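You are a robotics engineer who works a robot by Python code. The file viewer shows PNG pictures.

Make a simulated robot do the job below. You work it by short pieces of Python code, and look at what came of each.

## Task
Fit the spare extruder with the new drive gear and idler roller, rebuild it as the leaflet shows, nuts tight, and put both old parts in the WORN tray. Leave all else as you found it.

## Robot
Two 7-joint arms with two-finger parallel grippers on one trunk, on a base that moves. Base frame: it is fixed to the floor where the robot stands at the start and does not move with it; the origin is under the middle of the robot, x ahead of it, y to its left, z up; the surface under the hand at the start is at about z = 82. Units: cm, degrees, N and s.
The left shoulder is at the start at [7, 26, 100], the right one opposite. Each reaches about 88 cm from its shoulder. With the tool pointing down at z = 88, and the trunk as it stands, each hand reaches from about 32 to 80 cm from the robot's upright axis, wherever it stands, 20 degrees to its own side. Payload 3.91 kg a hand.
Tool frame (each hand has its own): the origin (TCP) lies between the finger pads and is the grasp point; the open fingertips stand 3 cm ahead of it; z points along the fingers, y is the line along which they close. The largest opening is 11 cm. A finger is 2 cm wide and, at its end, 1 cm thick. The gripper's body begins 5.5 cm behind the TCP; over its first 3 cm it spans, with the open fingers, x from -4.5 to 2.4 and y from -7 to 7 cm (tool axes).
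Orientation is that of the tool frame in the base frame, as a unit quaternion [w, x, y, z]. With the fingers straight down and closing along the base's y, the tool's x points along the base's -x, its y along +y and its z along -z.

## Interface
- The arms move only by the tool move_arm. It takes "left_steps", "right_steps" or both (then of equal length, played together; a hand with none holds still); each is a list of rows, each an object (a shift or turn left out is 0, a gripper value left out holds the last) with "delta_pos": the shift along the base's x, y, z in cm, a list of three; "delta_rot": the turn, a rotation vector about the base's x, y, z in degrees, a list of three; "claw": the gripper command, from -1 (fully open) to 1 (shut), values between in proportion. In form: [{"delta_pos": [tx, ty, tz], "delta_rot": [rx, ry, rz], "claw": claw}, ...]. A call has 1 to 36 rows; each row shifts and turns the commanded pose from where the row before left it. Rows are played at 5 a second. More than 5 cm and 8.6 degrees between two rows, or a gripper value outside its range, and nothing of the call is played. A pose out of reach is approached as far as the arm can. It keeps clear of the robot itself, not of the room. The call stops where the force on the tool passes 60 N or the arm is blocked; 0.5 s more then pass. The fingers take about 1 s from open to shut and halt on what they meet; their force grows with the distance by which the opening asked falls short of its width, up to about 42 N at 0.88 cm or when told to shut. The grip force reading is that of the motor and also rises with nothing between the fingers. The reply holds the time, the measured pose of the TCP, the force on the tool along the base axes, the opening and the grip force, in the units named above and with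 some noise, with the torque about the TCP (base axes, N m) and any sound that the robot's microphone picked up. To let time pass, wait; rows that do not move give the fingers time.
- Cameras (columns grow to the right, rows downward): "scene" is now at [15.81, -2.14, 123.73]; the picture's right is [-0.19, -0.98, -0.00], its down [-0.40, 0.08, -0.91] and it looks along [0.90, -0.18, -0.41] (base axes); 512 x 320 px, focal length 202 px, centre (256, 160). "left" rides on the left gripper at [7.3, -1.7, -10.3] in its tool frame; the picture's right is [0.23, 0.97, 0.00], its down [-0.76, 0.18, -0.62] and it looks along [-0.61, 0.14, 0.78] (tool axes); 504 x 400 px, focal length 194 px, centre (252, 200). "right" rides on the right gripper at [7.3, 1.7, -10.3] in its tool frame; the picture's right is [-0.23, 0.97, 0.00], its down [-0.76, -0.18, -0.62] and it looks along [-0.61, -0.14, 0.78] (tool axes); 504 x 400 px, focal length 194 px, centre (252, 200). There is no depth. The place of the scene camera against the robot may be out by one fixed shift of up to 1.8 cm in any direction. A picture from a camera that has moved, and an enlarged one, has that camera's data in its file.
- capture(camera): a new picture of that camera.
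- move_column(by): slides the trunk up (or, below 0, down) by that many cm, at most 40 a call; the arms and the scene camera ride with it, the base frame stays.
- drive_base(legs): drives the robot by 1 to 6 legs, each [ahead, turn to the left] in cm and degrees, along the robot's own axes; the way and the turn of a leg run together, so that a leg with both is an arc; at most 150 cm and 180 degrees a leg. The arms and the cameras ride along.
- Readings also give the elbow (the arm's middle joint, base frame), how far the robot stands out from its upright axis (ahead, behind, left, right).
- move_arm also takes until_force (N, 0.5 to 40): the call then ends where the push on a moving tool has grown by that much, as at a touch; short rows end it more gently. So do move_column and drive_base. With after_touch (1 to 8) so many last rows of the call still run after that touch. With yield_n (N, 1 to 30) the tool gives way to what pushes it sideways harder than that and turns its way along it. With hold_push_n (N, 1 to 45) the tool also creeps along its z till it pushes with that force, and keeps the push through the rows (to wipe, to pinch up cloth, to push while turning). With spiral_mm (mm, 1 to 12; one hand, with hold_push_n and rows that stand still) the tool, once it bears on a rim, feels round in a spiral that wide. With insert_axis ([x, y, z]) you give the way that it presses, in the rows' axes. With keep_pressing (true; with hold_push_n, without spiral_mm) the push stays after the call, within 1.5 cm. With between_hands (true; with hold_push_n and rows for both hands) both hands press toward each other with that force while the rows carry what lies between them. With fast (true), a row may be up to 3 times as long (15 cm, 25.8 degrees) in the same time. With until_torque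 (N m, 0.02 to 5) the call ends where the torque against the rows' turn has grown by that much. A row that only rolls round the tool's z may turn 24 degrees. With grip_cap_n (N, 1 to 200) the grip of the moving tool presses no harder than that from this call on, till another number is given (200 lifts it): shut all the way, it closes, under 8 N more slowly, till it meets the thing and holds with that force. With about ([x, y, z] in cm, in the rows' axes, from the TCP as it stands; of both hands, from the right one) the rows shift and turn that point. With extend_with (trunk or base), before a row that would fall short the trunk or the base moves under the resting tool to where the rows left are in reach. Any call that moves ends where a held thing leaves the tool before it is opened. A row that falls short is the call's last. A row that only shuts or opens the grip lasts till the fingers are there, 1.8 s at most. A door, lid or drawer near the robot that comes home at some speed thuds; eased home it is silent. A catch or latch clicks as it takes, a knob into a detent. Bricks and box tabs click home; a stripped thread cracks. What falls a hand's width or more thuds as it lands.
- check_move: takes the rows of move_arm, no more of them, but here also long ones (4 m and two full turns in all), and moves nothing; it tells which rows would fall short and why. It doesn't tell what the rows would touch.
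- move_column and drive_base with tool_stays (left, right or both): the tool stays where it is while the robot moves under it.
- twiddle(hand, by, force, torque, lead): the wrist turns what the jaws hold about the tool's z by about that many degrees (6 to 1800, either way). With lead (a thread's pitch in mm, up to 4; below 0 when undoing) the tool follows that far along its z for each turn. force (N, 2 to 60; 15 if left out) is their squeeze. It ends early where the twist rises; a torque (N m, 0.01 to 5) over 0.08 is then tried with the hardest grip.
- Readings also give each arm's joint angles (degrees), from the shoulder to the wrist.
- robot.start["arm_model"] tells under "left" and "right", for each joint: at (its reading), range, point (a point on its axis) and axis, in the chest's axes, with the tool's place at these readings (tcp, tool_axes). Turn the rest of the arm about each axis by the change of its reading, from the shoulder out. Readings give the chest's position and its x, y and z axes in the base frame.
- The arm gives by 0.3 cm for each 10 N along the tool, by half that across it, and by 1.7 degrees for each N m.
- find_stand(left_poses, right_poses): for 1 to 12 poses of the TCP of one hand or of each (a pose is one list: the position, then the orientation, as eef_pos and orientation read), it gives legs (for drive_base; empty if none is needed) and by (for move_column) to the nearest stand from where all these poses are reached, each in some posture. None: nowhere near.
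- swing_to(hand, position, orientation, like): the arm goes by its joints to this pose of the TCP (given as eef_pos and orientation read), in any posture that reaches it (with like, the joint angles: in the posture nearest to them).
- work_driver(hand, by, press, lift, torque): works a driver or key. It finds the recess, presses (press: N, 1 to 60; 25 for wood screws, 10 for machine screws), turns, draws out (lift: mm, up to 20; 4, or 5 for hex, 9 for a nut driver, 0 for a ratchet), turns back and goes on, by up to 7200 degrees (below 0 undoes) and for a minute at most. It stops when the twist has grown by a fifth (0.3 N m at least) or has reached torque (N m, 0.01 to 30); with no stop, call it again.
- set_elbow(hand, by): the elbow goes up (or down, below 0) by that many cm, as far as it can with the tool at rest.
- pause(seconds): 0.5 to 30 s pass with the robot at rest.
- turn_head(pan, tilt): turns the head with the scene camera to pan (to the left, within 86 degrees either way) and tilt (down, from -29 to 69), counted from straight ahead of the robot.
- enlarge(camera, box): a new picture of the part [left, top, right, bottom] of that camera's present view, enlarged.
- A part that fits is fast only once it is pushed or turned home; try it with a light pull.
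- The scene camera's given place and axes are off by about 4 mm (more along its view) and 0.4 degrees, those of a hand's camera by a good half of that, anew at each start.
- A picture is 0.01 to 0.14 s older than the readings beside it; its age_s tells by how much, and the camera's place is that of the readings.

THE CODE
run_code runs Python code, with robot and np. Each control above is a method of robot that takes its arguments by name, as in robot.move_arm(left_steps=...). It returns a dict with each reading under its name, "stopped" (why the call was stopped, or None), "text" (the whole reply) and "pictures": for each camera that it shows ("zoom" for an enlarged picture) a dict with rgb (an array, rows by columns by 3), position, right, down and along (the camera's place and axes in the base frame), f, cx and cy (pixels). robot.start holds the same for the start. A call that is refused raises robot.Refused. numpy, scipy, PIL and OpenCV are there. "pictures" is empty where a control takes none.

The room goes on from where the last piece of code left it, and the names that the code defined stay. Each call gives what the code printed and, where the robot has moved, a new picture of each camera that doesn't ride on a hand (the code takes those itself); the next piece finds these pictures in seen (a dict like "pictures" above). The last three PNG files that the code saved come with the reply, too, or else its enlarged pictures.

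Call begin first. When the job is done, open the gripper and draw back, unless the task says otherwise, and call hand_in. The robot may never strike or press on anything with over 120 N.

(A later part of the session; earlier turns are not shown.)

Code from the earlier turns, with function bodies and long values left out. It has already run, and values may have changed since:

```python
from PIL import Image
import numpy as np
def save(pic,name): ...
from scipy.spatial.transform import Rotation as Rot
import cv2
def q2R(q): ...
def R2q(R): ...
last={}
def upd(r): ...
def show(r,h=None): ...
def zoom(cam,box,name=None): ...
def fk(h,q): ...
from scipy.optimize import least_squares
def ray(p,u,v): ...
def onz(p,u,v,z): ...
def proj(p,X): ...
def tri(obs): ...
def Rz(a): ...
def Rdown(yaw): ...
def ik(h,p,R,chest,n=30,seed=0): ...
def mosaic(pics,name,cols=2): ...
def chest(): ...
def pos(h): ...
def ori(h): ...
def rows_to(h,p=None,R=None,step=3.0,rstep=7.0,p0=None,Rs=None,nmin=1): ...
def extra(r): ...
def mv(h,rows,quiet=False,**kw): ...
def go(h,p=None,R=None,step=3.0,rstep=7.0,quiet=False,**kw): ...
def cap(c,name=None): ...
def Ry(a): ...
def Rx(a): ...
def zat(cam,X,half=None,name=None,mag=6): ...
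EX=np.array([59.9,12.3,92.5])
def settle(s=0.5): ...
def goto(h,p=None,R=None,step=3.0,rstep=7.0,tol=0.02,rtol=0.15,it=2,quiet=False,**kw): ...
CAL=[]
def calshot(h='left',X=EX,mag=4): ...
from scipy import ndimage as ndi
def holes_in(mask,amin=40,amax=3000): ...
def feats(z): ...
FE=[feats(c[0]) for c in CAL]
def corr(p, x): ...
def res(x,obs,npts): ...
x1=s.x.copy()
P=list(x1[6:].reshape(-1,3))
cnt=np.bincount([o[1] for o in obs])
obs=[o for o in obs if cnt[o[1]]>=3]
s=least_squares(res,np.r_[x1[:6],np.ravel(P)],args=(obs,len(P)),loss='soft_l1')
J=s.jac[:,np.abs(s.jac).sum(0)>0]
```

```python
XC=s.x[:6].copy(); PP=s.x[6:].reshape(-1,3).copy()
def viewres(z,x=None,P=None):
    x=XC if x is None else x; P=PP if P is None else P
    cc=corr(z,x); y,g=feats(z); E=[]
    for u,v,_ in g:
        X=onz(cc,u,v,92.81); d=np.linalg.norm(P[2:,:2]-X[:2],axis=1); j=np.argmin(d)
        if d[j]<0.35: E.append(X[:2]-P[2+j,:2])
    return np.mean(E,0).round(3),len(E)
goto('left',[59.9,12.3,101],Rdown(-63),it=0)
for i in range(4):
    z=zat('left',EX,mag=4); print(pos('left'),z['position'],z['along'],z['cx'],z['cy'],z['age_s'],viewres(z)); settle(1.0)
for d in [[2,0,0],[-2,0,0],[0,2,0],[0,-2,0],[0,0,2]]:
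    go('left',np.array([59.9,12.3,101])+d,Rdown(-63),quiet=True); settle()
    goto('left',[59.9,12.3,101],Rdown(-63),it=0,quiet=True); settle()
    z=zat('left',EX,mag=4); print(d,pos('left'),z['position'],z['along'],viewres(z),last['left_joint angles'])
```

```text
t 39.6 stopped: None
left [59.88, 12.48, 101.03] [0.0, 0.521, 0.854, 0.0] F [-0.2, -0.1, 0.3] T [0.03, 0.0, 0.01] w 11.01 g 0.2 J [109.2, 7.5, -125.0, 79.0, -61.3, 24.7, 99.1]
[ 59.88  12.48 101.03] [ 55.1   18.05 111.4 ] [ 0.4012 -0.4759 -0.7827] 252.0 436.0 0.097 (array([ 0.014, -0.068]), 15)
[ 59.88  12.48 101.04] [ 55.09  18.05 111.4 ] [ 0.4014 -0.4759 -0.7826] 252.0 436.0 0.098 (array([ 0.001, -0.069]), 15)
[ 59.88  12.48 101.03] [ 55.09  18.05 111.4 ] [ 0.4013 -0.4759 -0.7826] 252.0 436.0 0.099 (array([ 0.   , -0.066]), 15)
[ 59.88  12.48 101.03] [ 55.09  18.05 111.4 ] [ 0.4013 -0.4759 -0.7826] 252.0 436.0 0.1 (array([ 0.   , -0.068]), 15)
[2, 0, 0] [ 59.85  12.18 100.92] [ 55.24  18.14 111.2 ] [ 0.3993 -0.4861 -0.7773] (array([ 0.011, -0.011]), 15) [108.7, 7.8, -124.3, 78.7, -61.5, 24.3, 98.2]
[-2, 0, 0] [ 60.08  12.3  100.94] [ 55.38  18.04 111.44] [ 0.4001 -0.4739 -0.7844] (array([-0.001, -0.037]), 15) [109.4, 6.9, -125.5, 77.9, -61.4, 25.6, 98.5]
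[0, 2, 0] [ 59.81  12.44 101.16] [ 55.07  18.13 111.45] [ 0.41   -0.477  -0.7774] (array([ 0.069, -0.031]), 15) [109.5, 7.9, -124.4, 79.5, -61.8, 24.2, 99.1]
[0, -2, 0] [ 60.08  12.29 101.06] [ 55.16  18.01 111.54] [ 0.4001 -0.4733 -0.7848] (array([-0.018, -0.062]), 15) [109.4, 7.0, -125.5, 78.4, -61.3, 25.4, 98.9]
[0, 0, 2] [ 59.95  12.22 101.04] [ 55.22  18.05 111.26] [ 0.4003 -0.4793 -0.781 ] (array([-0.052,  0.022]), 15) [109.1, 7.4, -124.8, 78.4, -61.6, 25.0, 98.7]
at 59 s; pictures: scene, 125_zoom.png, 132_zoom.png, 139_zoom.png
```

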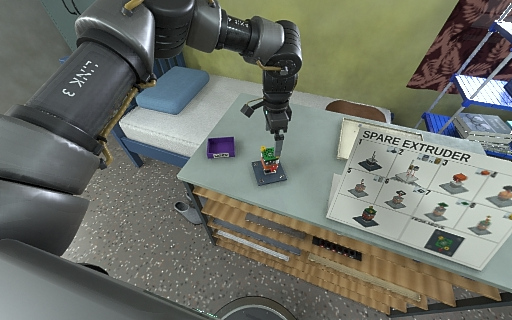

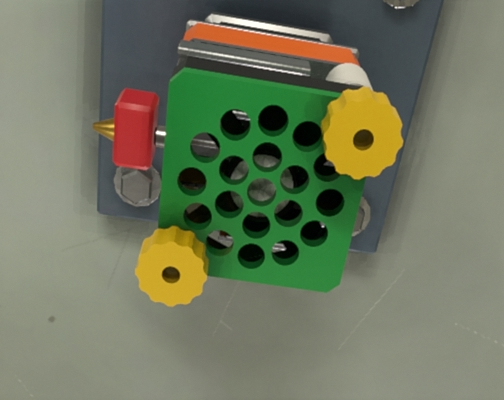

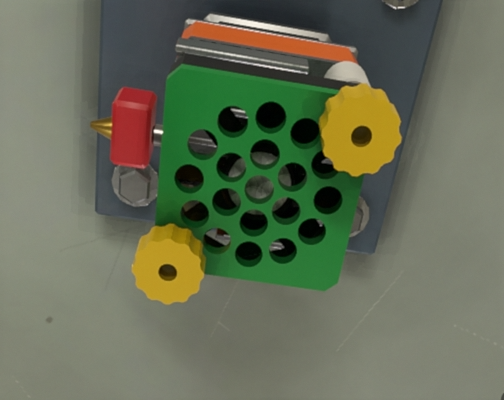

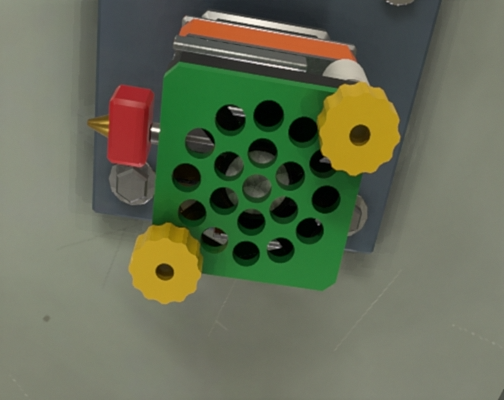

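```python
for i in range(0): pass
CAMO={'left':np.array([7.3,-1.7,-10.3]),'right':np.array([7.3,1.7,-10.3])}
def viewpose(h,X,az,el,dist,off=20):
    # camera looks at X along azimuth az, 'el' degrees below the horizontal; X lies 'off' degrees from the tool's z
    d=np.array([np.cos(np.radians(el))*np.cos(np.radians(az)),np.cos(np.radians(el))*np.sin(np.radians(az)),-np.sin(np.radians(el))])
    c=np.array(X)-d*dist
    R=Rdown(az)@Ry(-(90-el-off))
    return c-R@CAMO[h],R
def path_ok(h,rows):
    t=robot.check_move(**{h+'_steps':rows[:36]})['text']; 
    if 'every row' not in t: print(t)
    return 'every row' in t
for az in [14,-31,-76]:
    p,R=viewpose('left',[59.8,12.6,89],az,30,27); print(az,p.round(1),R[:,2].round(2))
    for s_ in ik('left',p,R,chest(),n=6)[:2]: print('   ',round(s_[0]),s_[1].round(),s_[2].round())
    p,R=viewpose('right',[59.8,12.6,89],az+45,30,27); print('right',az+45,p.round(1),R[:,2].round(2))
    for s_ in ik('right',p,R,chest(),n=6)[:2]: print('   ',round(s_[0]),s_[1].round(),s_[2].round())
```

```text
14 [48.6 11.5 99.3] [ 0.62  0.16 -0.77]
right 59 [55.5  2.2 99.3] [ 0.33  0.55 -0.77]
    41 [ 89.  19. -99. 103. -43. -18. 108.] [ 44. -36. 124.]
    26 [ 77.  19. -80. 102. -58. -23. 101.] [ 43. -36. 117.]
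-31 [51.1 19.8 99.3] [ 0.55 -0.33 -0.77]
    15 [ 75.  49. -80. 129. -64. -36. 127.] [ 34.  52. 119.]
    14 [  98.   47. -114.  130.  -42.  -35.  128.] [ 35.  52. 128.]
right 14 [49.4  8.2 99.3] [ 0.62  0.16 -0.77]
    9 [  38.   -6.  -60.  109.    2. -106.   46.] [ 31. -20.  96.]
-76 [58.7 23.8 99.3] [ 0.16 -0.62 -0.77]
    32 [ 83.  49. -89.  92. -52.  17.  61.] [ 34.  53. 122.]
    0 [-66. 143.  29.  96.  -2.  25.  83.] [ 37.  48. 135.]
right -31 [49.4 16.9 99.3] [ 0.55 -0.33 -0.77]
at 59 s; pictures: none, as the robot has not moved
```

```python
goto('left',[59.9,20,106],Rdown(-63),it=0,quiet=True)
p,R=viewpose('left',[59.8,12.6,89],-76,20,28); print(p)
rows=rows_to('left',p,R)
if path_ok('left',rows):
    mv('left',rows); settle()
    ZL=zat('left',[59.8,12.6,88],mag=4,name='a.png')
pR,RR=viewpose('right',[59.8,12.6,90],50,15,33); print(pR)
sol=ik('right',pR,RR,chest(),n=8)
for s_ in sol[:3]: print('   ',round(s_[0]),s_[1].round(),s_[2].round())
pH=np.array([42,-22,122.]); RH=Rdown(45)@Ry(-40)
sol2=ik('right',pH,RH,chest(),n=8)
for s_ in sol2[:3]: print(' H ',round(s_[0]),s_[1].round(),s_[2].round())
q0=np.array(last['right_joint angles']); q1=sol2[0][1]
for t in np.linspace(0,1,9):
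    p_,R_,pts=fk('right',q0+(q1-q0)*t); print((p_+chest()).round(),(pts[3]+chest()).round(),(pts[5]+chest()).round())
```

```text
[58.12820879 26.33224967 97.54797607]
t 62.8 stopped: None
left [58.11, 26.36, 97.59] [0.333, 0.56, 0.712, -0.26] F [-0.5, 0.2, -0.4] T [0.01, 0.01, 0.04] w 11.01 g 0.0 J [93.4, 52.8, -118.1, 92.3, -20.6, 28.3, 64.8]
[48.72785672 -3.23999704 98.61300112]
    18 [ 49.  30. -58. 126. -55. -47.  93.] [ 34. -43. 104.]
    17 [  93.   28. -124.  127.   -4.  -44.  101.] [ 42. -42. 125.]
    6 [  14.  -17.  -23.  126.   68. -104.  -89.] [ 19. -14.  91.]
 H  1 [-23. 128.  46. 143. -38.   5. 137.] [ 19. -54. 147.]
 H  1 [ 140.   58. -108.  143.  -54.    7.  140.] [ 22. -57. 142.]
[ 47. -43. 131.] [ 22. -46. 154.] [ 47. -43. 150.]
[ 48. -42. 129.] [ 22. -47. 153.] [ 47. -41. 148.]
[ 48. -40. 127.] [ 22. -48. 152.] [ 46. -40. 146.]
[ 49. -38. 125.] [ 21. -49. 152.] [ 45. -38. 144.]
[ 49. -35. 124.] [ 21. -50. 151.] [ 43. -36. 142.]
[ 48. -32. 123.] [ 20. -51. 150.] [ 41. -35. 140.]
[ 47. -29. 122.] [ 20. -52. 149.] [ 39. -33. 139.]
[ 45. -25. 122.] [ 19. -54. 148.] [ 36. -32. 138.]
[ 42. -22. 122.] [ 19. -54. 147.] [ 33. -31. 137.]
at 63 s; pictures: scene, a.png
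```

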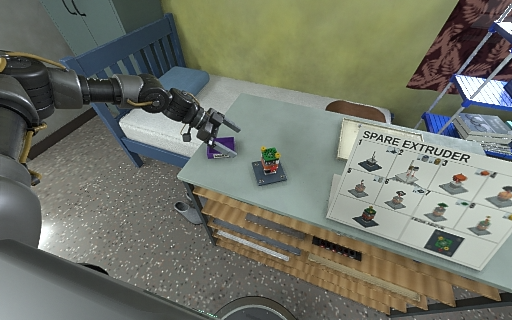

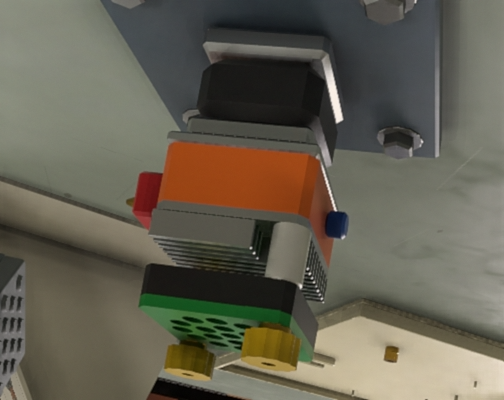

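```python
from PIL import ImageDraw
def ortho(p,o,ex,ey,xr,yr,sc=80,grid=0.5,marks=None,interp=cv2.INTER_CUBIC):
    # plane o + a*ex + b*ey ; a in xr (to the right), b in yr (up)
    o,ex,ey=map(lambda v:np.array(v,float),(o,ex,ey))
    W=int(round((xr[1]-xr[0])*sc));H=int(round((yr[1]-yr[0])*sc))
    a=xr[0]+(np.arange(W)+0.5)/sc; b=yr[1]-(np.arange(H)+0.5)/sc
    A,B=np.meshgrid(a,b); X=o+A[...,None]*ex+B[...,None]*ey-np.array(p['position'])
    w=X@np.array(p['along']); u=p['cx']+p['f']*(X@np.array(p['right']))/w-0.5; v=p['cy']+p['f']*(X@np.array(p['down']))/w-0.5
    im=cv2.remap(np.asarray(p['rgb']).astype(np.uint8),u.astype(np.float32),v.astype(np.float32),interp)
    if grid:
        I=Image.fromarray(im); d=ImageDraw.Draw(I,'RGBA')
        for g in np.arange(np.ceil(xr[0]/grid)*grid,xr[1],grid):
            x=(g-xr[0])*sc; big=abs(g-round(g))<1e-6
            d.line([(x,0),(x,H)],fill=(0,255,255,90 if big else 40)); 
            if big: d.text((x+2,2),'%g'%round(g),fill=(255,0,255))
        for g in np.arange(np.ceil(yr[0]/grid)*grid,yr[1],grid):
            y=(yr[1]-g)*sc; big=abs(g-round(g))<1e-6
            d.line([(0,y),(W,y)],fill=(0,255,255,90 if big else 40))
            if big: d.text((2,y+1),'%g'%round(g),fill=(255,0,255))
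        for m in (marks or []):
            x=(m[0]-xr[0])*sc;y=(yr[1]-m[1])*sc
            if len(m)>2: rr=m[2]*sc; d.ellipse([x-rr,y-rr,x+rr,y+rr],outline=(255,0,0,200))
            d.line([(x-4,y),(x+4,y)],fill=(255,0,0,255)); d.line([(x,y-4),(x,y+4)],fill=(255,0,0,255))
        im=np.array(I)
    return im
C0=np.array([59.777,12.637,0]); YAW=30.5
U=Rz(YAW)[:,0]; V=Rz(YAW)[:,1]; ZZ=np.array([0,0,1.])
mosaic([ortho(ZL,C0+V*2.4,U,ZZ,(-6,5),(81.5,95))],'a.png',1)
pH=np.array([52,-22,124.]); RH=Rdown(30)@Ry(-25)
sol2=ik('right',pH,RH,chest(),n=10)
for s_ in sol2[:3]: print(' H ',round(s_[0]),s_[1].round(),s_[2].round())
q1=[s_[1] for s_ in sol2 if s_[1][0]>60][0]
for t in np.linspace(0,1,9):
    p_,R_,pts=fk('right',q0+(q1-q0)*t); print((p_+chest()).round(),(pts[3]+chest()).round(),(pts[5]+chest()).round())
```

```text
H  18 [ 136.   39. -110.  116.  -66.   18.  140.] [ 29. -48. 147.]
 H  4 [-37. 143.  59. 116. -57.  19. 142.] [ 28. -47. 149.]
[ 47. -43. 131.] [ 22. -46. 154.] [ 47. -43. 150.]
[ 41. -54. 131.] [ 12. -53. 151.] [ 37. -56. 150.]
[ 36. -60. 126.] [  5. -59. 144.] [ 30. -64. 143.]
[ 37. -59. 118.] [  4. -63. 134.] [ 30. -66. 134.]
[ 42. -52. 113.] [  8. -64. 127.] [ 35. -63. 127.]
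[ 47. -42. 113.] [ 17. -63. 125.] [ 42. -54. 126.]
[ 51. -32. 116.] [ 25. -60. 128.] [ 47. -44. 130.]
[ 52. -25. 120.] [ 30. -54. 136.] [ 48. -34. 136.]
[ 52. -22. 124.] [ 29. -48. 147.] [ 45. -26. 141.]
at 63 s; pictures: a.png
```

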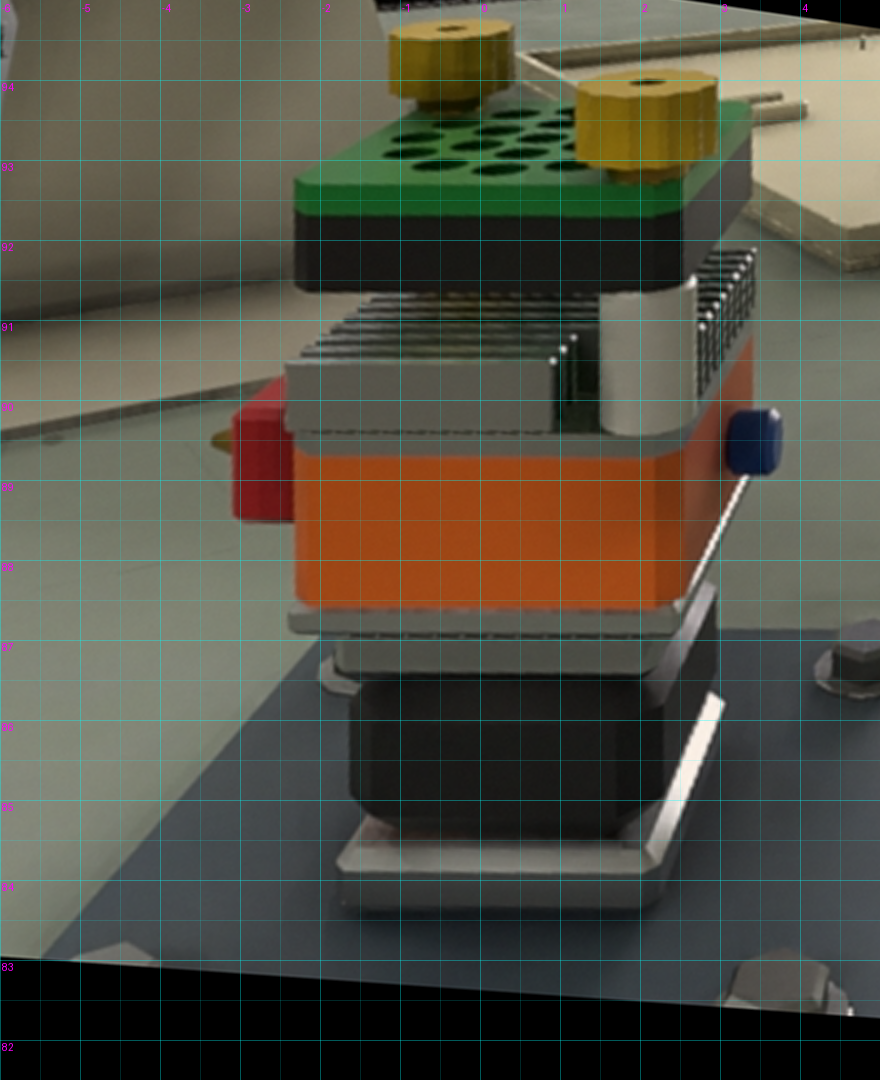

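```python
CALX=[(ZL,pos('left').copy(),ori('left').copy())]
goto('left',[59.9,20,106],Rdown(-63),it=0,quiet=True)
goto('left',[59.8,12.6,104],Rdown(-149.5),it=0)
r=upd(robot.swing_to(hand='right',position=list(map(float,pH)),orientation=R2q(RH),like=list(map(float,q1)))); extra(r); show(r,'right')
settle()
pR,RR=viewpose('right',[59.8,12.6,91],52,13,35); print(pR)
rows=rows_to('right',pR+[-2,-4,8],RR); print(path_ok('right',rows))
```

```text
t 70.8 stopped: None
left [59.89, 12.58, 103.85] [0.0, 0.964, 0.264, -0.001] F [-0.5, 0.0, 0.1] T [0.01, -0.01, 0.0] w 11.01 g 0.1 J [113.0, 7.3, -126.7, 79.6, -60.7, 28.4, 12.9]
t 76.5 stopped: None
right [52.0, -22.03, 124.01] [0.21, -0.252, 0.943, 0.055] F [0.4, -0.8, 0.5] T [0.03, 0.0, 0.01] w 10.99 g 0.2 J [135.4, 39.7, -108.4, 115.4, -67.2, 17.5, 140.2]
[47.909804   -5.38001459 99.38579999]
True
at 77 s; pictures: scene
```

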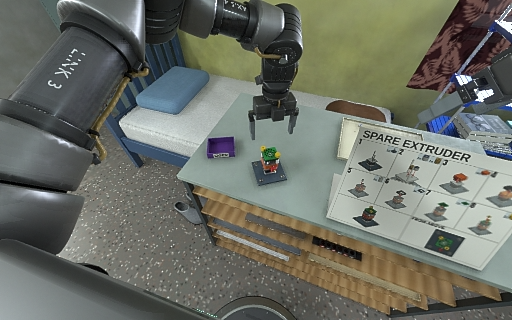

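```python
rows=rows_to('right',pR+[-2,-4,10],RR); rows[0]['claw']=0.9
mv('right',rows); settle()
print(last['right_elbow'])
rows=rows_to('right',pR,RR)
if path_ok('right',rows): mv('right',rows); settle()
print(last['right_elbow'])
cap('right','a.png')
ZR=zat('right',[59.8,12.6,89],mag=4,name='b.png')
```

```text
t 78.9 stopped: None
right [45.87, -9.39, 109.42] [0.428, -0.387, 0.79, 0.207] F [-0.8, 0.9, 0.1] T [-0.01, 0.04, -0.01] w 0.65 g 0.0 J [98.4, 45.3, -102.6, 140.9, -32.4, -35.7, 115.5]
[35.43, -50.68, 128.77]
t 80.7 stopped: None
right [48.06, -5.17, 99.26] [0.428, -0.385, 0.789, 0.212] F [0.2, 0.5, 0.1] T [-0.02, -0.03, 0.01] w 0.65 g 0.1 J [78.2, 39.2, -102.9, 129.0, -16.6, -41.0, 91.8]
[37.35, -47.71, 117.96]
at 81 s; pictures: scene, a.png, b.png
```

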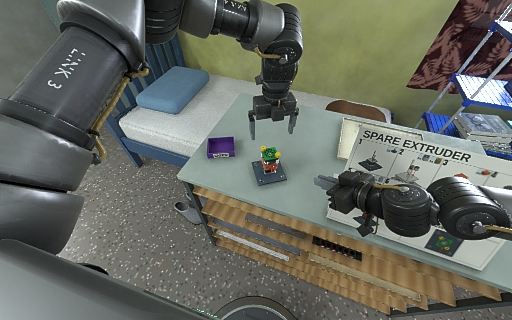

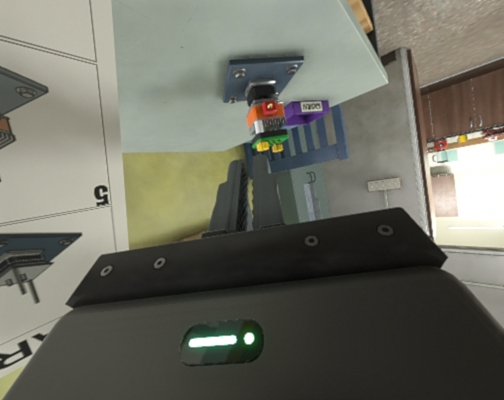

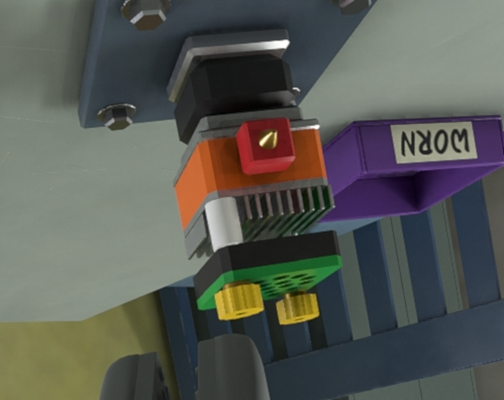

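```python
def claw(h,c,n=1,**kw):
    r=upd(robot.move_arm(**{h+'_steps':[{'claw':float(c)}]+[{}]*n},**kw)); extra(r); return r
def wclaw(w): return float(np.clip(1-2*w/11.0,-1,1))
claw('right',wclaw(7))
def toolpt(h,t): return pos(h)+ori(h)@np.array(t,float)
FG=[]
for w in [0,2.0,5.0]:
    claw('left',wclaw(w)); settle(); 
    z=zat('left',toolpt('left',[0,0,2]),mag=4 if w<4 else 2.5); zr=zat('right',toolpt('left',[0,0,1]),mag=4)
    FG.append((z,zr,pos('left').copy(),ori('left').copy(),last['left_width'])); print(last['left_width'])
mosaic([f[0] for f in FG]+[f[1] for f in FG],'a.png',3)
```

```text
0.01
2.0
4.97
at 88 s; pictures: scene, a.png
```

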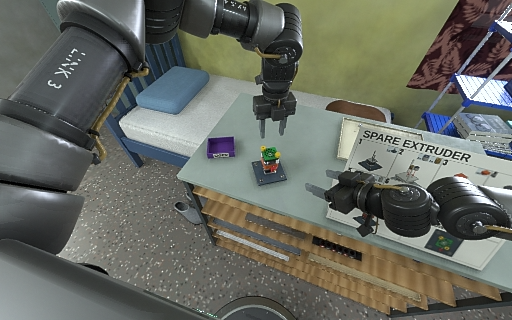

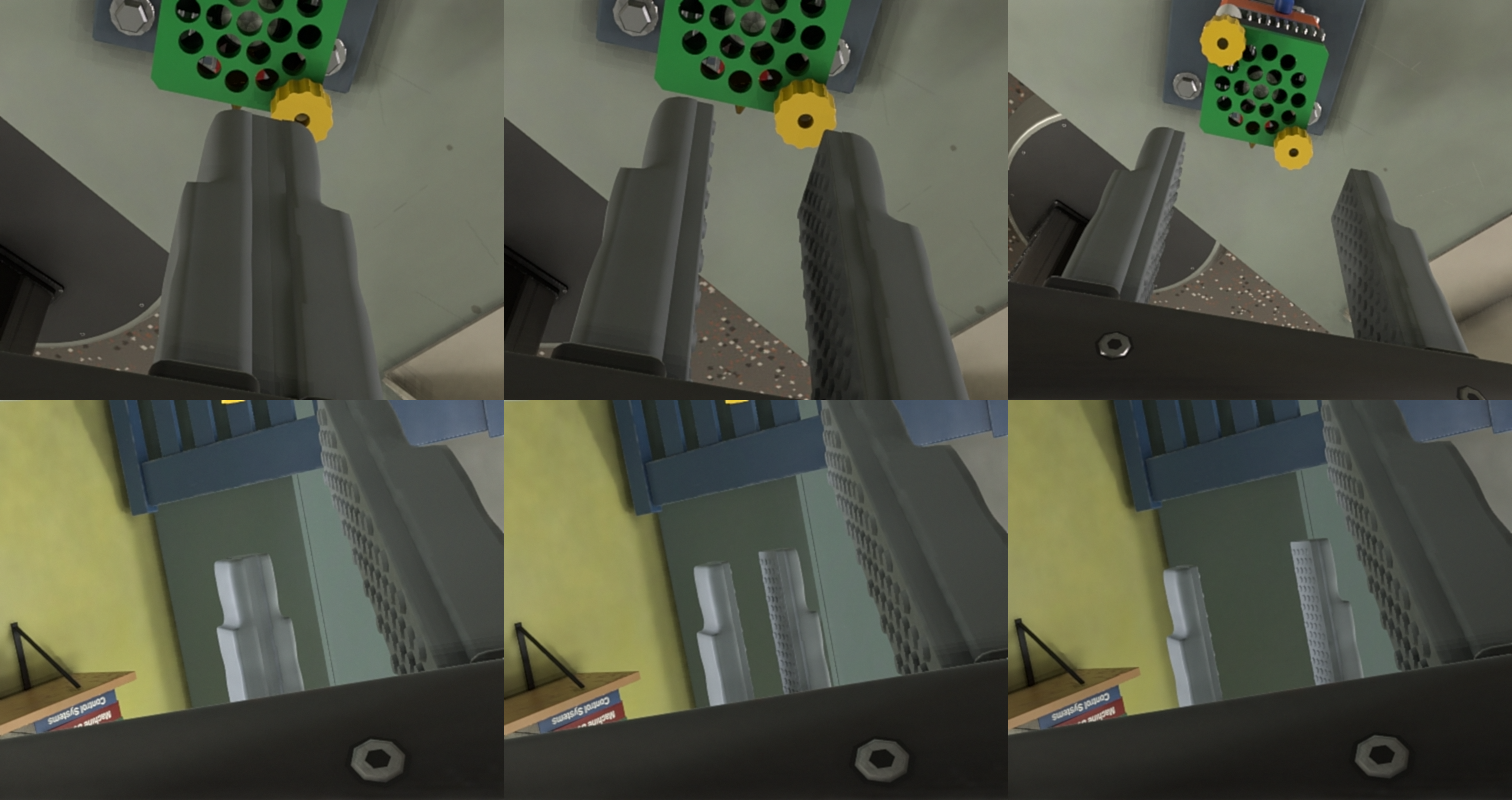

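```python
def camR(p):
    C=np.array([p['right'],p['down'],p['along']]).T; U_,_,Vt=np.linalg.svd(C); return U_@Vt
offs=np.array([R.T@(np.array(z['position'])-p) for z,p,R in CAL]); TC_t=offs.mean(0); print(TC_t.round(3),offs.std(0).round(3))
rs=Rot.from_matrix([R.T@camR(z) for z,p,R in CAL]); TC_R=rs.mean().as_matrix(); print(TC_R.round(4),np.degrees((rs*rs.mean().inv()).magnitude()).round(2))
def toolof(z):
    R=camR(z)@TC_R.T; return np.array(z['position'])-R@TC_t,R
def perturb(p,x,piv):
    Rr=Rot.from_rotvec(np.radians(x[3:6])).as_matrix(); q=dict(p)
    q['position']=piv+Rr@(np.array(p['position'])-piv)+x[:3]
    for k in('right','down','along'): q[k]=Rr@np.array(p[k])
    return q
VIEWS=[c[0] for c in CAL]
obs2=list(obs)
print(feats(ZL)[0])
VIEWS2=VIEWS
nP=len(PP)
def res2(x):
    xc=x[:6]; P=x[6:6+3*nP].reshape(-1,3); D=x[6+3*nP:].reshape(-1,6)
    cs=[perturb(corr(z,xc),D[k],toolof(z)[0]+[0,0,19]) for k,z in enumerate(VIEWS2)]
    return np.r_[np.concatenate([proj(cs[k],P[j])-[u,v] for k,j,u,v in obs2])/0.2,xc[:3]/0.15,xc[3:]/0.2,(D[:,:3]/0.04).ravel(),(D[:,3:]/0.08).ravel()]
s2=least_squares(res2,np.r_[np.zeros(6),PP.ravel(),np.zeros(6*len(VIEWS2))])
print(s2.x[:6].round(3),np.std(s2.fun)); print(s2.x[6:6+3*nP].reshape(-1,3).round(3)[[0,1,9,3,15]]); print(s2.x[6+3*nP:].reshape(-1,6).round(3))
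print(np.sqrt(np.diag(np.linalg.inv(s2.jac.T@s2.jac)))[:12].round(3))
```

```text
[  7.315  -1.721 -10.361] [0.066 0.077 0.094]
[[ 2.273e-01 -7.612e-01 -6.074e-01]
 [ 9.738e-01  1.775e-01  1.420e-01]
 [-3.000e-04 -6.238e-01  7.816e-01]] [0.18 0.08 0.08 0.14 0.21 0.14 0.16 0.17 0.18]
[]
[-0.021 -0.027 -0.013  0.028 -0.071 -0.006] 0.3828325824373718
[[59.116  9.923 93.81 ]
 [60.437 15.371 93.807]
 [59.777 12.647 92.614]
 [61.509 12.69  92.62 ]
 [58.039 12.605 92.611]]
[[-0.017  0.013  0.044  0.039  0.034 -0.029]
 [-0.025 -0.014  0.059 -0.025  0.052 -0.023]
 [-0.006 -0.052 -0.048 -0.088 -0.006  0.013]
 [ 0.006  0.036 -0.015  0.057  0.001 -0.056]
 [ 0.023 -0.038  0.026 -0.07  -0.052  0.013]
 [-0.011  0.058 -0.052  0.104  0.004 -0.001]
 [ 0.004 -0.022  0.055 -0.046 -0.01   0.034]
 [-0.004  0.01  -0.013  0.013  0.011 -0.013]
 [ 0.029  0.009 -0.055  0.017 -0.073  0.056]]
[0.034 0.099 0.12  0.076 0.128 0.154 0.022 0.023 0.177 0.022 0.023 0.177]
at 88 s; pictures: none, as the robot has not moved
```

```python
XC=s2.x[:6].copy(); PP=s2.x[6:6+3*nP].reshape(-1,3).copy()
claw('left',-1)
p=cap('left'); u,v=proj(p,EX); box=[round(u-63),round(v-50),round(u+63),round(v+50)]
def centre_px(z):
    y,g=feats(z); g=np.array(g); c=proj(z,PP[9]); j=np.argmin(np.linalg.norm(g[:,:2]-c,axis=1)); return g[j,:2]
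def from_tcp(z,p,R):
    q=dict(z); q['position']=p+R@TC_t; q['right'],q['down'],q['along']=(R@TC_R).T; return q
T=[]
for d in [[0,0,0],[2,0,0],[-2,0,0],[0,2,0],[0,-2,0],[0,0,2],[0,0,-1],[0.1,0,0],[0,0.1,0],[0,0,0.1]]:
    d=np.array(d,float)
    mv('left',[{'delta_pos':list(d)},{},{},{'delta_pos':list(-d)},{}],quiet=True); settle()
    z=zoom('left',box); c=centre_px(z)
    T.append(np.r_[c,proj(z,PP[9]),proj(from_tcp(z,pos('left'),ori('left')),PP[9]),pos('left'),toolof(z)[0]])
T=np.array(T); np.set_printoptions(linewidth=200,suppress=True)
print((T-T.mean(0)).round(2)); print(T.std(0).round(2))
save(z,'a.png')
```

```text
[[-2.38  4.48 -1.85  5.35 -3.59  5.41  0.15  0.   -0.11  0.13  0.01 -0.17]
 [-2.75  2.47 -1.35  3.17 -8.04  0.56  0.14 -0.18 -0.1   0.07 -0.02 -0.17]
 [ 0.89 -1.98 -3.08 -2.24  0.92  1.39  0.01  0.04 -0.    0.04 -0.07  0.08]
 [-0.26 -1.43 -2.87 -1.48  1.45  1.88  0.02  0.07  0.04  0.06 -0.04  0.13]
 [-0.47  0.55 -2.01 -1.61 -0.17 -1.39 -0.04 -0.05 -0.06 -0.   -0.06  0.02]
 [ 1.78 -1.49  3.96  1.17  7.71 -2.42 -0.17  0.13  0.11 -0.07  0.11  0.01]
 [ 4.01 -0.09  6.13 -2.36  6.74  0.5  -0.11  0.15  0.04 -0.16  0.08  0.03]
 [ 0.18  0.66  1.17 -0.7   1.92  0.35 -0.03  0.04 -0.   -0.01  0.03  0.08]
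 [ 0.51 -2.47  3.57 -1.47 -0.41 -2.76 -0.03 -0.05  0.07 -0.09  0.06  0.08]
 [-1.49 -0.69 -3.68  0.18 -6.52 -3.52  0.07 -0.19  0.06  0.04 -0.1  -0.09]]
[1.9  2.04 3.28 2.41 4.81 2.52 0.1  0.11 0.07 0.08 0.07 0.1 ]
at 106 s; pictures: scene, a.png
```

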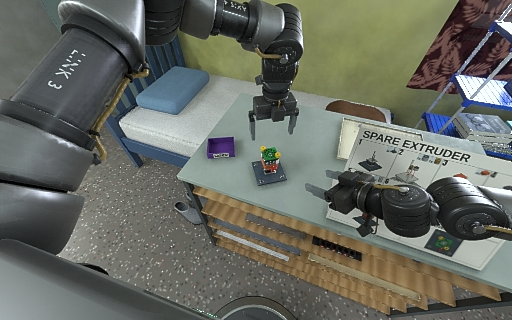

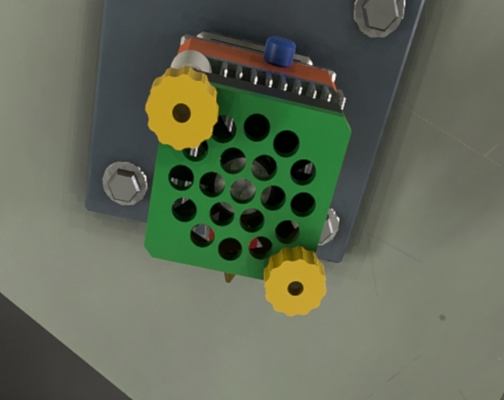

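```python
def reg_guard(z):
    z0=corr(z,XC); y,g=feats(z); ob=[]
    for u,v,_ in g:
        X=onz(z0,u,v,PP[9,2]); d=np.linalg.norm(PP[2:,:2]-X[:2],axis=1); j=np.argmin(d)
        if d[j]<0.35: ob.append((2+j,u,v))
    for u,v,_ in y:
        d=[np.linalg.norm(proj(z0,PP[j])-[u,v]) for j in (0,1)]; j=int(np.argmin(d))
        if d[j]<15: ob.append((j,u,v))
    piv=np.array(z['position'])
    f=lambda x:np.r_[np.concatenate([proj(perturb(z0,x,piv),PP[j])-[u,v] for j,u,v in ob])/0.2,x[:3]/0.07,x[3:]/0.07]
    s=least_squares(f,np.zeros(6),loss='soft_l1'); return perturb(z0,s.x,piv),s.x,len(ob)
W1=zat('left',[59.8,12.6,86],mag=3); W1r,x,n=reg_guard(W1); print(x.round(3),n)
C0=np.array([PP[9,0],PP[9,1],0]); YAW=np.degrees(np.arctan2(*(PP[1]-PP[0])[[1,0]]))-45; print(YAW)
U=Rz(YAW)[:,0]; V=Rz(YAW)[:,1]
mosaic([ortho(W1r,C0+[0,0,83],U,V,(-8,8),(-7,7),sc=60)],'a.png',1)
ZR=zat('right',[59.8,12.6,88],mag=4)
mosaic([ortho(ZR,C0-U*2.4,-V,ZZ,(-7,7),(80.5,96),sc=60)],'b.png',1)
```

```text
[-0.01   0.057  0.095  0.004  0.016 -0.05 ] 17
31.36364169140174
at 106 s; pictures: a.png, b.png
```

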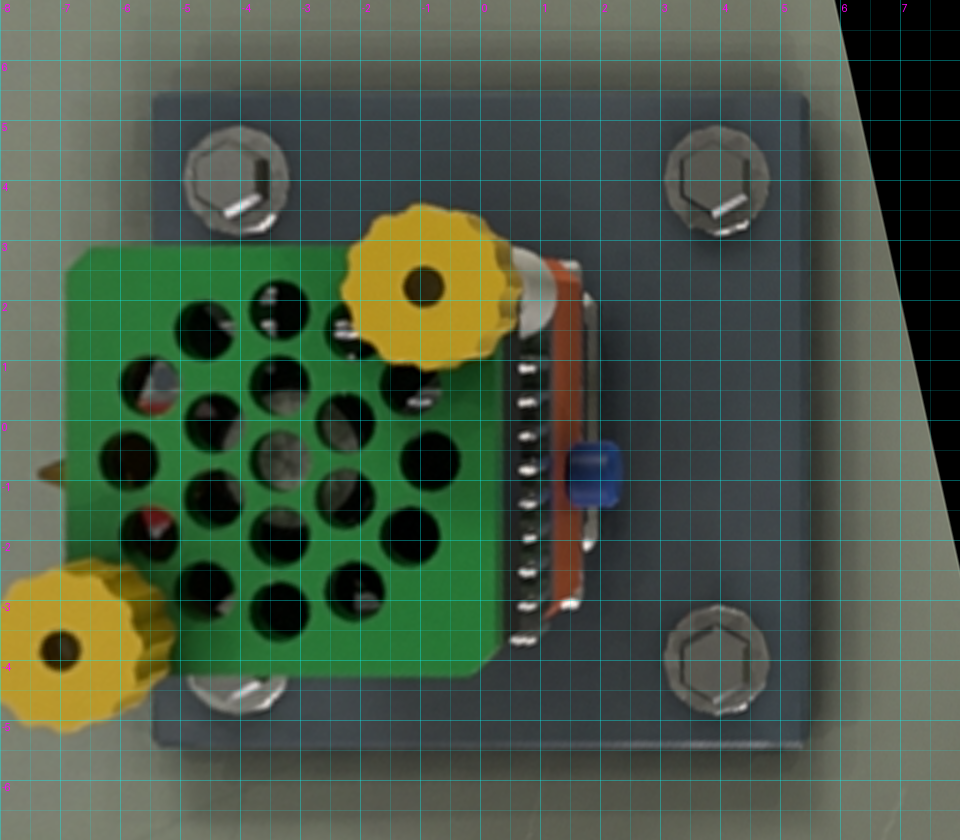

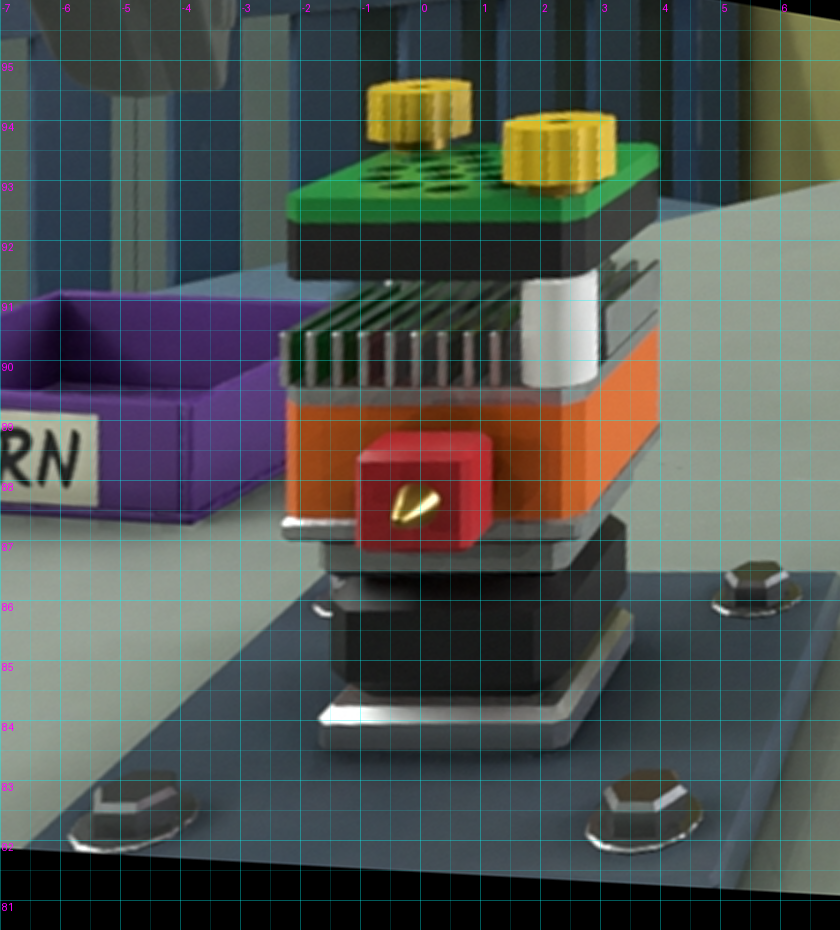

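```python
def E2W(u,v,z): return C0+u*U+v*V+z*ZZ
def W2E(X):
    d=np.array(X)-C0; return np.array([d@U,d@V,d[2]])
def projn(p,X):
    d=np.asarray(X,float)-np.array(p['position']); w=d@np.array(p['along'])
    return np.c_[p['cx']+p['f']*(d@np.array(p['right']))/w, p['cy']+p['f']*(d@np.array(p['down']))/w]
MP=np.array([0,0,0,82.8,5.5,4.0,0.88,0.1])  # du,dv,dyaw,z,half,bolt,washer r,washer dz
def base_model(m):
    X=[];N=[];K=[]
    for su in(-1,1):
        for sv in(-1,1):
            for a in np.radians(np.arange(0,360,7.5)):
                n=np.array([np.cos(a),np.sin(a),0]); X.append([su*m[5]+m[6]*n[0],sv*m[5]+m[6]*n[1],m[3]+m[7]]);N.append(-n);K.append(0)
    for t in np.arange(-4.8,4.81,0.2):
        for s_ in(-1,1):
            X.append([s_*m[4],t,m[3]]);N.append([s_,0,0]);K.append(1)
            X.append([t,s_*m[4],m[3]]);N.append([0,s_,0]);K.append(1)
    Rm=Rz(YAW+m[2]); X=np.array(X)@Rm.T+C0+m[0]*U+m[1]*V; N=np.array(N,float)@Rm.T
    return X,N,np.array(K)   # N points away from the plate-coloured side
def samp(im,P):
    return cv2.remap(im,(P[...,0]-0.5).astype(np.float32),(P[...,1]-0.5).astype(np.float32),cv2.INTER_LINEAR,borderValue=(0,0,0))
def base_edges(z,rng=0.3):
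    im=cv2.GaussianBlur(np.asarray(z['rgb']).astype(np.float32),(0,0),0.7); H,W=im.shape[:2]
    X,N,K=base_model(MP); ts=np.arange(-rng-0.15,rng+0.151,0.01)
    P=projn(z,(X[:,None]+N[:,None]*ts[None,:,None]).reshape(-1,3)).reshape(len(X),len(ts),2)
    Sx=samp(im,P); out=[]
    for i in range(len(X)):
        if P[i].min()<2 or P[i,:,0].max()>W-2 or P[i,:,1].max()>H-2: continue
        if K[i]==1 and (np.array(z['position'])-X[i])@N[i]>2.5: continue
        c=Sx[i]; g=c[:,:2].mean(1); gr=np.gradient(g); j=15+np.argmax(gr[15:-15])
        a=c[j-13:j-8].mean(0); b=c[j+7:j+12].mean(0)
        if not(a[2]>a[0]*1.08 and a[2]>=a[1]*0.99 and a[2]<a[0]*1.9 and 40<a[2]<130): continue
        if b[:2].mean()-a[:2].mean()<12 or b.max()-b.min()>0.25*b.max() or b[:2].mean()>170: continue
        if j in(15,len(ts)-16): continue
        w=np.clip(gr[j-4:j+5]-0.5*gr[j],0,None); t=(w*ts[j-4:j+5]).sum()/w.sum()
        pt=projn(z,[X[i]+N[i]*t])[0]; tg=np.cross(N[i],ZZ); d=projn(z,[X[i]+N[i]*t+tg*0.05])[0]-pt; n=np.array([-d[1],d[0]]); n/=np.linalg.norm(n)
        out.append((i,pt[0],pt[1],n[0],n[1]))
    return np.array(out)
def eres(z,e,X): 
    return ((projn(z,X[e[:,0].astype(int)])-e[:,1:3])*e[:,3:5]).sum(1)
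def reg(z,verbose=False,st=0.08,sr=0.07,xc=None):
    z0=corr(z,XC if xc is None else xc); piv=np.array(z0['position']); x=np.zeros(6); X,N,K=base_model(MP)
    for rng in(0.35,0.12):
        e=base_edges(perturb(z0,x,piv),rng)
        if len(e)<25: print('reg: too few edges',len(e)); return z0
        f=lambda x:np.r_[eres(perturb(z0,x,piv),e,X)/0.8,x[:3]/st*0.3,x[3:]/sr*0.3]*1.0
        f=lambda x:np.r_[eres(perturb(z0,x,piv),e,X)/1.5,x[:3]/st,x[3:]/sr]
        s=least_squares(f,x,loss='soft_l1',f_scale=1.0); x=s.x
    zr=perturb(z0,x,piv)
    if verbose: print('reg',x.round(3),'n',len(e),'rms',np.median(np.abs(eres(zr,e,X))).round(2))
    return zr
D=s2.x[6+3*nP:].reshape(-1,6)
VR=[perturb(corr(z,XC),D[k],toolof(z)[0]+[0,0,19]) for k,z in enumerate(VIEWS)]+[W1r]
for it in range(2):
    EE=[base_edges(z,0.25) for z in VR]; print([len(e) for e in EE])
    sm=least_squares(lambda m:np.concatenate([eres(z,e,base_model(m)[0]) for z,e in zip(VR,EE) if len(e)]),MP,loss='soft_l1'); MP=sm.x; print(MP.round(3),np.median(np.abs(sm.fun)))
for z in VIEWS+[W1]:
    zr=reg(z,True); y,g=feats(z)
    print('   ',[W2E(onz(zr,u,v,PP[0,2]))[:2].round(3) for u,v,_ in y])
```

```text
[113, 79, 130, 122, 203, 131, 93, 126, 155, 176]
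[-0.002  0.     0.048 83.058  5.441  3.969  0.876  0.166] 0.35940644559314827
[117, 81, 131, 124, 207, 129, 96, 127, 158, 178]
[-0.001 -0.     0.048 83.059  5.442  3.97   0.877  0.165] 0.33946189485475053
reg [-0.021  0.031  0.107  0.01  -0.005 -0.056] n 118 rms 0.43
    [array([1.982, 1.987]), array([-1.995, -1.988])]
reg [-0.002 -0.036  0.142 -0.01  -0.004 -0.083] n 82 rms 0.41
    [array([1.991, 1.96 ]), array([-1.994, -2.019])]
reg [-0.009 -0.083 -0.06  -0.032 -0.005  0.018] n 133 rms 0.31
    [array([1.979, 1.977]), array([-1.982, -1.984])]
reg [-0.002  0.068 -0.027  0.019 -0.003 -0.004] n 122 rms 0.2
    [array([-1.978, -1.974]), array([1.979, 1.989])]
reg [ 0.054 -0.059  0.015 -0.022 -0.016  0.007] n 209 rms 0.24
    [array([-1.971, -1.979]), array([1.988, 1.978])]
reg [-0.002  0.116 -0.013  0.018 -0.016 -0.017] n 131 rms 0.38
    [array([2.   , 1.981]), array([-1.977, -1.995])]
reg [ 0.005 -0.042  0.023 -0.03  -0.007  0.019] n 102 rms 0.2
    [array([1.973, 1.984]), array([-1.985, -1.972])]
reg [-0.018  0.012  0.002 -0.007  0.007  0.026] n 127 rms 0.32
    [array([-1.99 , -1.988]), array([1.971, 1.984])]
reg [ 0.052  0.034 -0.026  0.004 -0.013  0.057] n 154 rms 0.4
    [array([-1.983, -1.966]), array([1.99 , 2.005])]
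reg [-0.019  0.042  0.117  0.004 -0.009 -0.021] n 178 rms 0.36
    [array([1.964, 1.968]), array([-1.997, -2.001])]
at 106 s; pictures: none, as the robot has not moved
```

```python
YAW+=MP[2]; MP[2]=0; U=Rz(YAW)[:,0]; V=Rz(YAW)[:,1]
YB=YAW-180
def look(verbose=True,mag=3,X=None):
    z=zat('left',E2W(0.3,0,83) if X is None else X,mag=mag); zr=reg(z,verbose)
    p,R=toolof(zr); return zr,p,R
def rel(R,Rt): return np.degrees(Rot.from_matrix(Rz(-YAW)@R@Rt.T@Rz(YAW)).as_rotvec())
def toolview(z,zt,xr=(-3,3),yr=(-3,3),sc=80,**kw):
    p,R=toolof(z); return ortho(z,p+R[:,2]*zt,R[:,0],-R[:,1],xr,yr,sc,**kw)
# closed fingers to 1.2 cm above the guard
claw('left',wclaw(0.3))
goto('left',E2W(0,0,97.2),Rdown(YB),it=0)
zr,p,R=look(); print(W2E(p).round(3),rel(R,Rdown(YB)).round(2))
r=mv('left',[{'delta_pos':[0,0,-0.1]}]*22,until_force=2.0); r=settle(); show(r,'left')
zt,p,R=look(); print(W2E(p).round(3),rel(R,Rdown(YB)).round(2))
ZRt=zat('right',E2W(0,0,92),mag=6)
mv('left',[{'delta_pos':[0,0,1]}]*2)
mosaic([toolview(corr(FG[0][0],XC),3),toolview(corr(FG[1][0],XC),3)],'a.png')
save(zt,'b.png')
mosaic([ortho(ZRt,C0,-V,ZZ,(-4,4),(89,96),sc=100)],'c.png',1)
```

```text
t 109.2 stopped: None
left [59.88, 12.57, 97.23] [0.0, 0.963, 0.27, 0.0] F [0.0, 0.1, -0.6] T [0.01, 0.0, 0.04] w 0.35 g 0.0 J [106.3, 7.0, -127.8, 78.5, -57.7, 22.7, 13.8]
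reg [ 0.072 -0.148  0.064 -0.046 -0.049 -0.01 ] n 162 rms 0.31
[ 0.159 -0.069 97.27 ] [ 0.18 -0.09 -0.22]
  > stopped in row 18 (left hand): the force on the tool changed by as much as was asked; the commanded pose now lies on the row's line, as far along as the tool got
t 113.3 stopped: stopped in row 18 (left hand): the force on the tool changed by as much as was asked; the commanded pose now lies on the row's line, as far along as the tool got
left [59.87, 12.49, 95.78] [-0.001, 0.963, 0.27, 0.001] F [0.0, 0.5, 0.6] T [0.02, -0.02, -0.01] w 0.35 g 0.0 J [104.7, 6.7, -128.1, 77.7, -57.1, 21.6, 13.6]
t 113.8 stopped: None
left [59.81, 12.55, 95.7] [0.0, 0.963, 0.27, 0.001] F [-0.3, -0.4, -0.1] T [0.02, -0.02, 0.0] w 0.35 g 0.0 J [104.7, 6.7, -127.9, 77.9, -57.1, 21.5, 13.7]
reg [ 0.021  0.047  0.13  -0.006 -0.04  -0.017] n 157 rms 0.39
[ 0.097 -0.101 95.831] [ 0.08  0.01 -0.21]
t 114.7 stopped: None
left [59.83, 12.53, 97.84] [0.0, 0.963, 0.27, 0.0] F [-0.8, -0.8, -0.4] T [0.02, -0.01, 0.02] w 0.35 g 0.2 J [106.8, 7.1, -127.1, 78.7, -58.5, 22.9, 13.7]
at 115 s; pictures: scene, a.png, b.png, c.png
```

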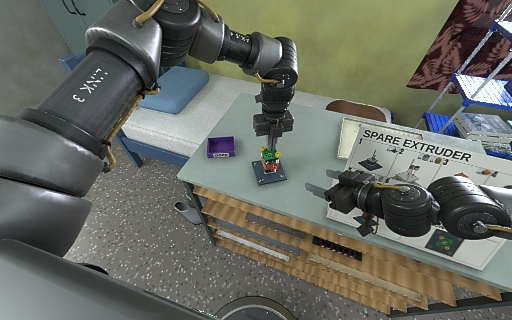

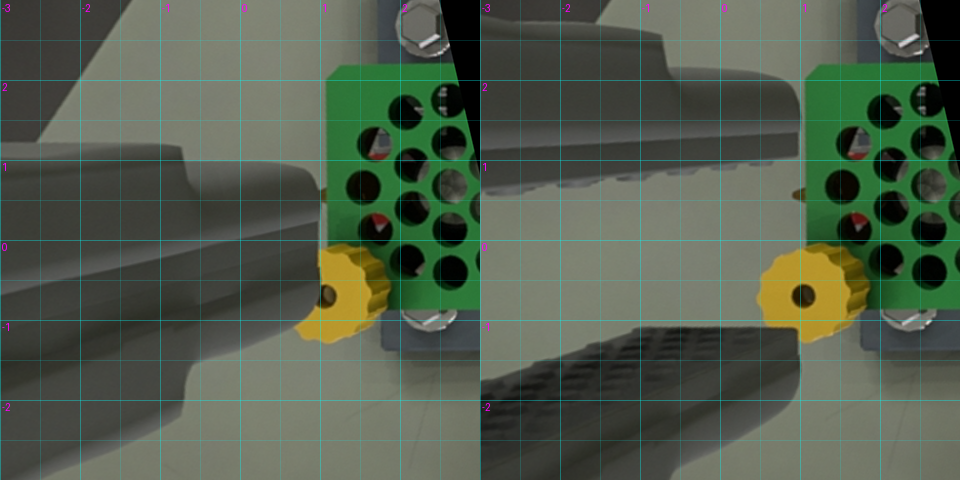

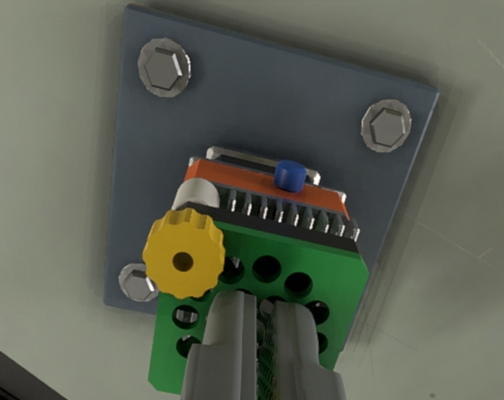

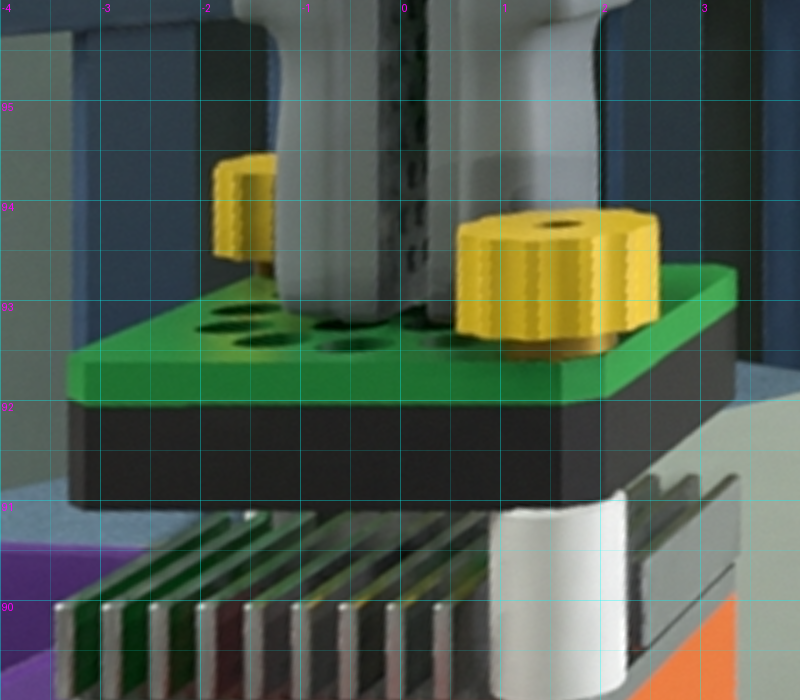

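```python
TIP=3.1; ROD=1.982
def step(dp=(0,0,0),dr=(0,0,0),n=None,h='left',sz=2.0,rs=7.0,hold=1,quiet=True,**kw):
    dp=np.array(dp,float);dr=np.array(dr,float)
    if n is None: n=int(max(1,np.ceil(np.linalg.norm(dp)/sz),np.ceil(np.linalg.norm(dr)/rs)))
    rows=[{'delta_pos':[float(a) for a in dp/n],'delta_rot':[float(a) for a in dr/n]} for _ in range(n)]+[{}]*hold
    return mv(h,rows,quiet=quiet,**kw)
def servo(pt,Rt,tl=(0,0,TIP),tol=0.025,it=5,ztol=0.06,verbose=True,rtol=0.35,lk=None,**kw):
    # bring the tool point tl to world point pt
    tl=np.array(tl,float); lk=lk or look
    for i in range(it+1):
        zr,p,R=lk(False); e=np.array(pt)-(p+R@tl); er=np.degrees(Rot.from_matrix(Rt@R.T).as_rotvec())
        if verbose: print('  err',(Rz(-YAW)@e).round(3),(Rz(-YAW)@er).round(2))
        if (np.linalg.norm(e[:2])<tol and abs(e[2])<ztol and np.linalg.norm(er)<rtol) or i==it: break
        if np.linalg.norm(er)<rtol*0.7: er=er*0
        Rn=Rot.from_rotvec(np.radians(er)).as_matrix()@R
        r=step(np.array(pt)-Rn@tl-p,er,hold=2,**kw)
        if r['stopped']: break
    return zr,p,R
def side(X=None,name=None,zr=(86,97),xr=(-5,5),sc=70,mag=5,**kw):
    X=E2W(0,0,92) if X is None else np.array(X)
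    z=zat('right',X,mag=mag); z=RFIX(z)
    d=X-np.array(z['position']); d[2]=0; d/=np.linalg.norm(d); ex=np.cross(d,ZZ)
    im=ortho(z,[X[0],X[1],0],ex,ZZ,xr,zr,sc,**kw)
    if name: mosaic([im],name,1)
    return im
# fix the right camera's pose on the known nut holes, guard corners and base
RFIX=lambda z:z
zR=zat('right',E2W(0,0,87),mag=3)
print(zR['position'])
claw('left',wclaw(3.2))
step(E2W(ROD,ROD,98)-p-[0,0,2])
zr,p,R=servo(E2W(ROD,ROD,94.3),Rdown(YB))
step([0,0,-1.3],sz=0.4,until_force=4)
zr,p,R=servo(E2W(ROD,ROD,92.98),Rdown(YB),until_force=4)
side(E2W(ROD,ROD,93),'a.png',zr=(90,97))
z=zat('left',E2W(ROD,ROD,93.8)); mosaic([toolview(z,TIP-0.83,sc=100)],'b.png',1)
save(zR,'c.png')
```

```text
[ 39.17 -14.22  98.95]
  err [ 0.039 -0.018 -0.585] [-0.13 -0.02 -0.25]
  err [-0.049 -0.031 -0.067] [-0.14 -0.02  0.25]
  err [-0.046 -0.057  0.043] [0.42 0.31 0.26]
  err [-0.045  0.018  0.038] [-0.18  0.02 -0.24]
  err [ 0.058 -0.04  -0.025] [-0.16 -0.03 -0.22]
  err [-0.074  0.113  0.024] [ 0.37 -0.17  0.28]
  err [0.005 0.107 0.035] [ 0.25 -0.19  0.28]
  err [ 0.049 -0.033 -0.087] [-0.17 -0.18 -0.24]
  err [-0.021  0.068  0.062] [-0.13  0.47  0.26]
  err [-0.078 -0.083 -0.088] [ 0.3  -0.16 -0.19]
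  err [0.081 0.09  0.037] [-0.22 -0.07  0.27]
  err [-0.04  -0.033 -0.024] [ 0.24 -0.19 -0.22]
at 126 s; pictures: scene, a.png, b.png, c.png
```

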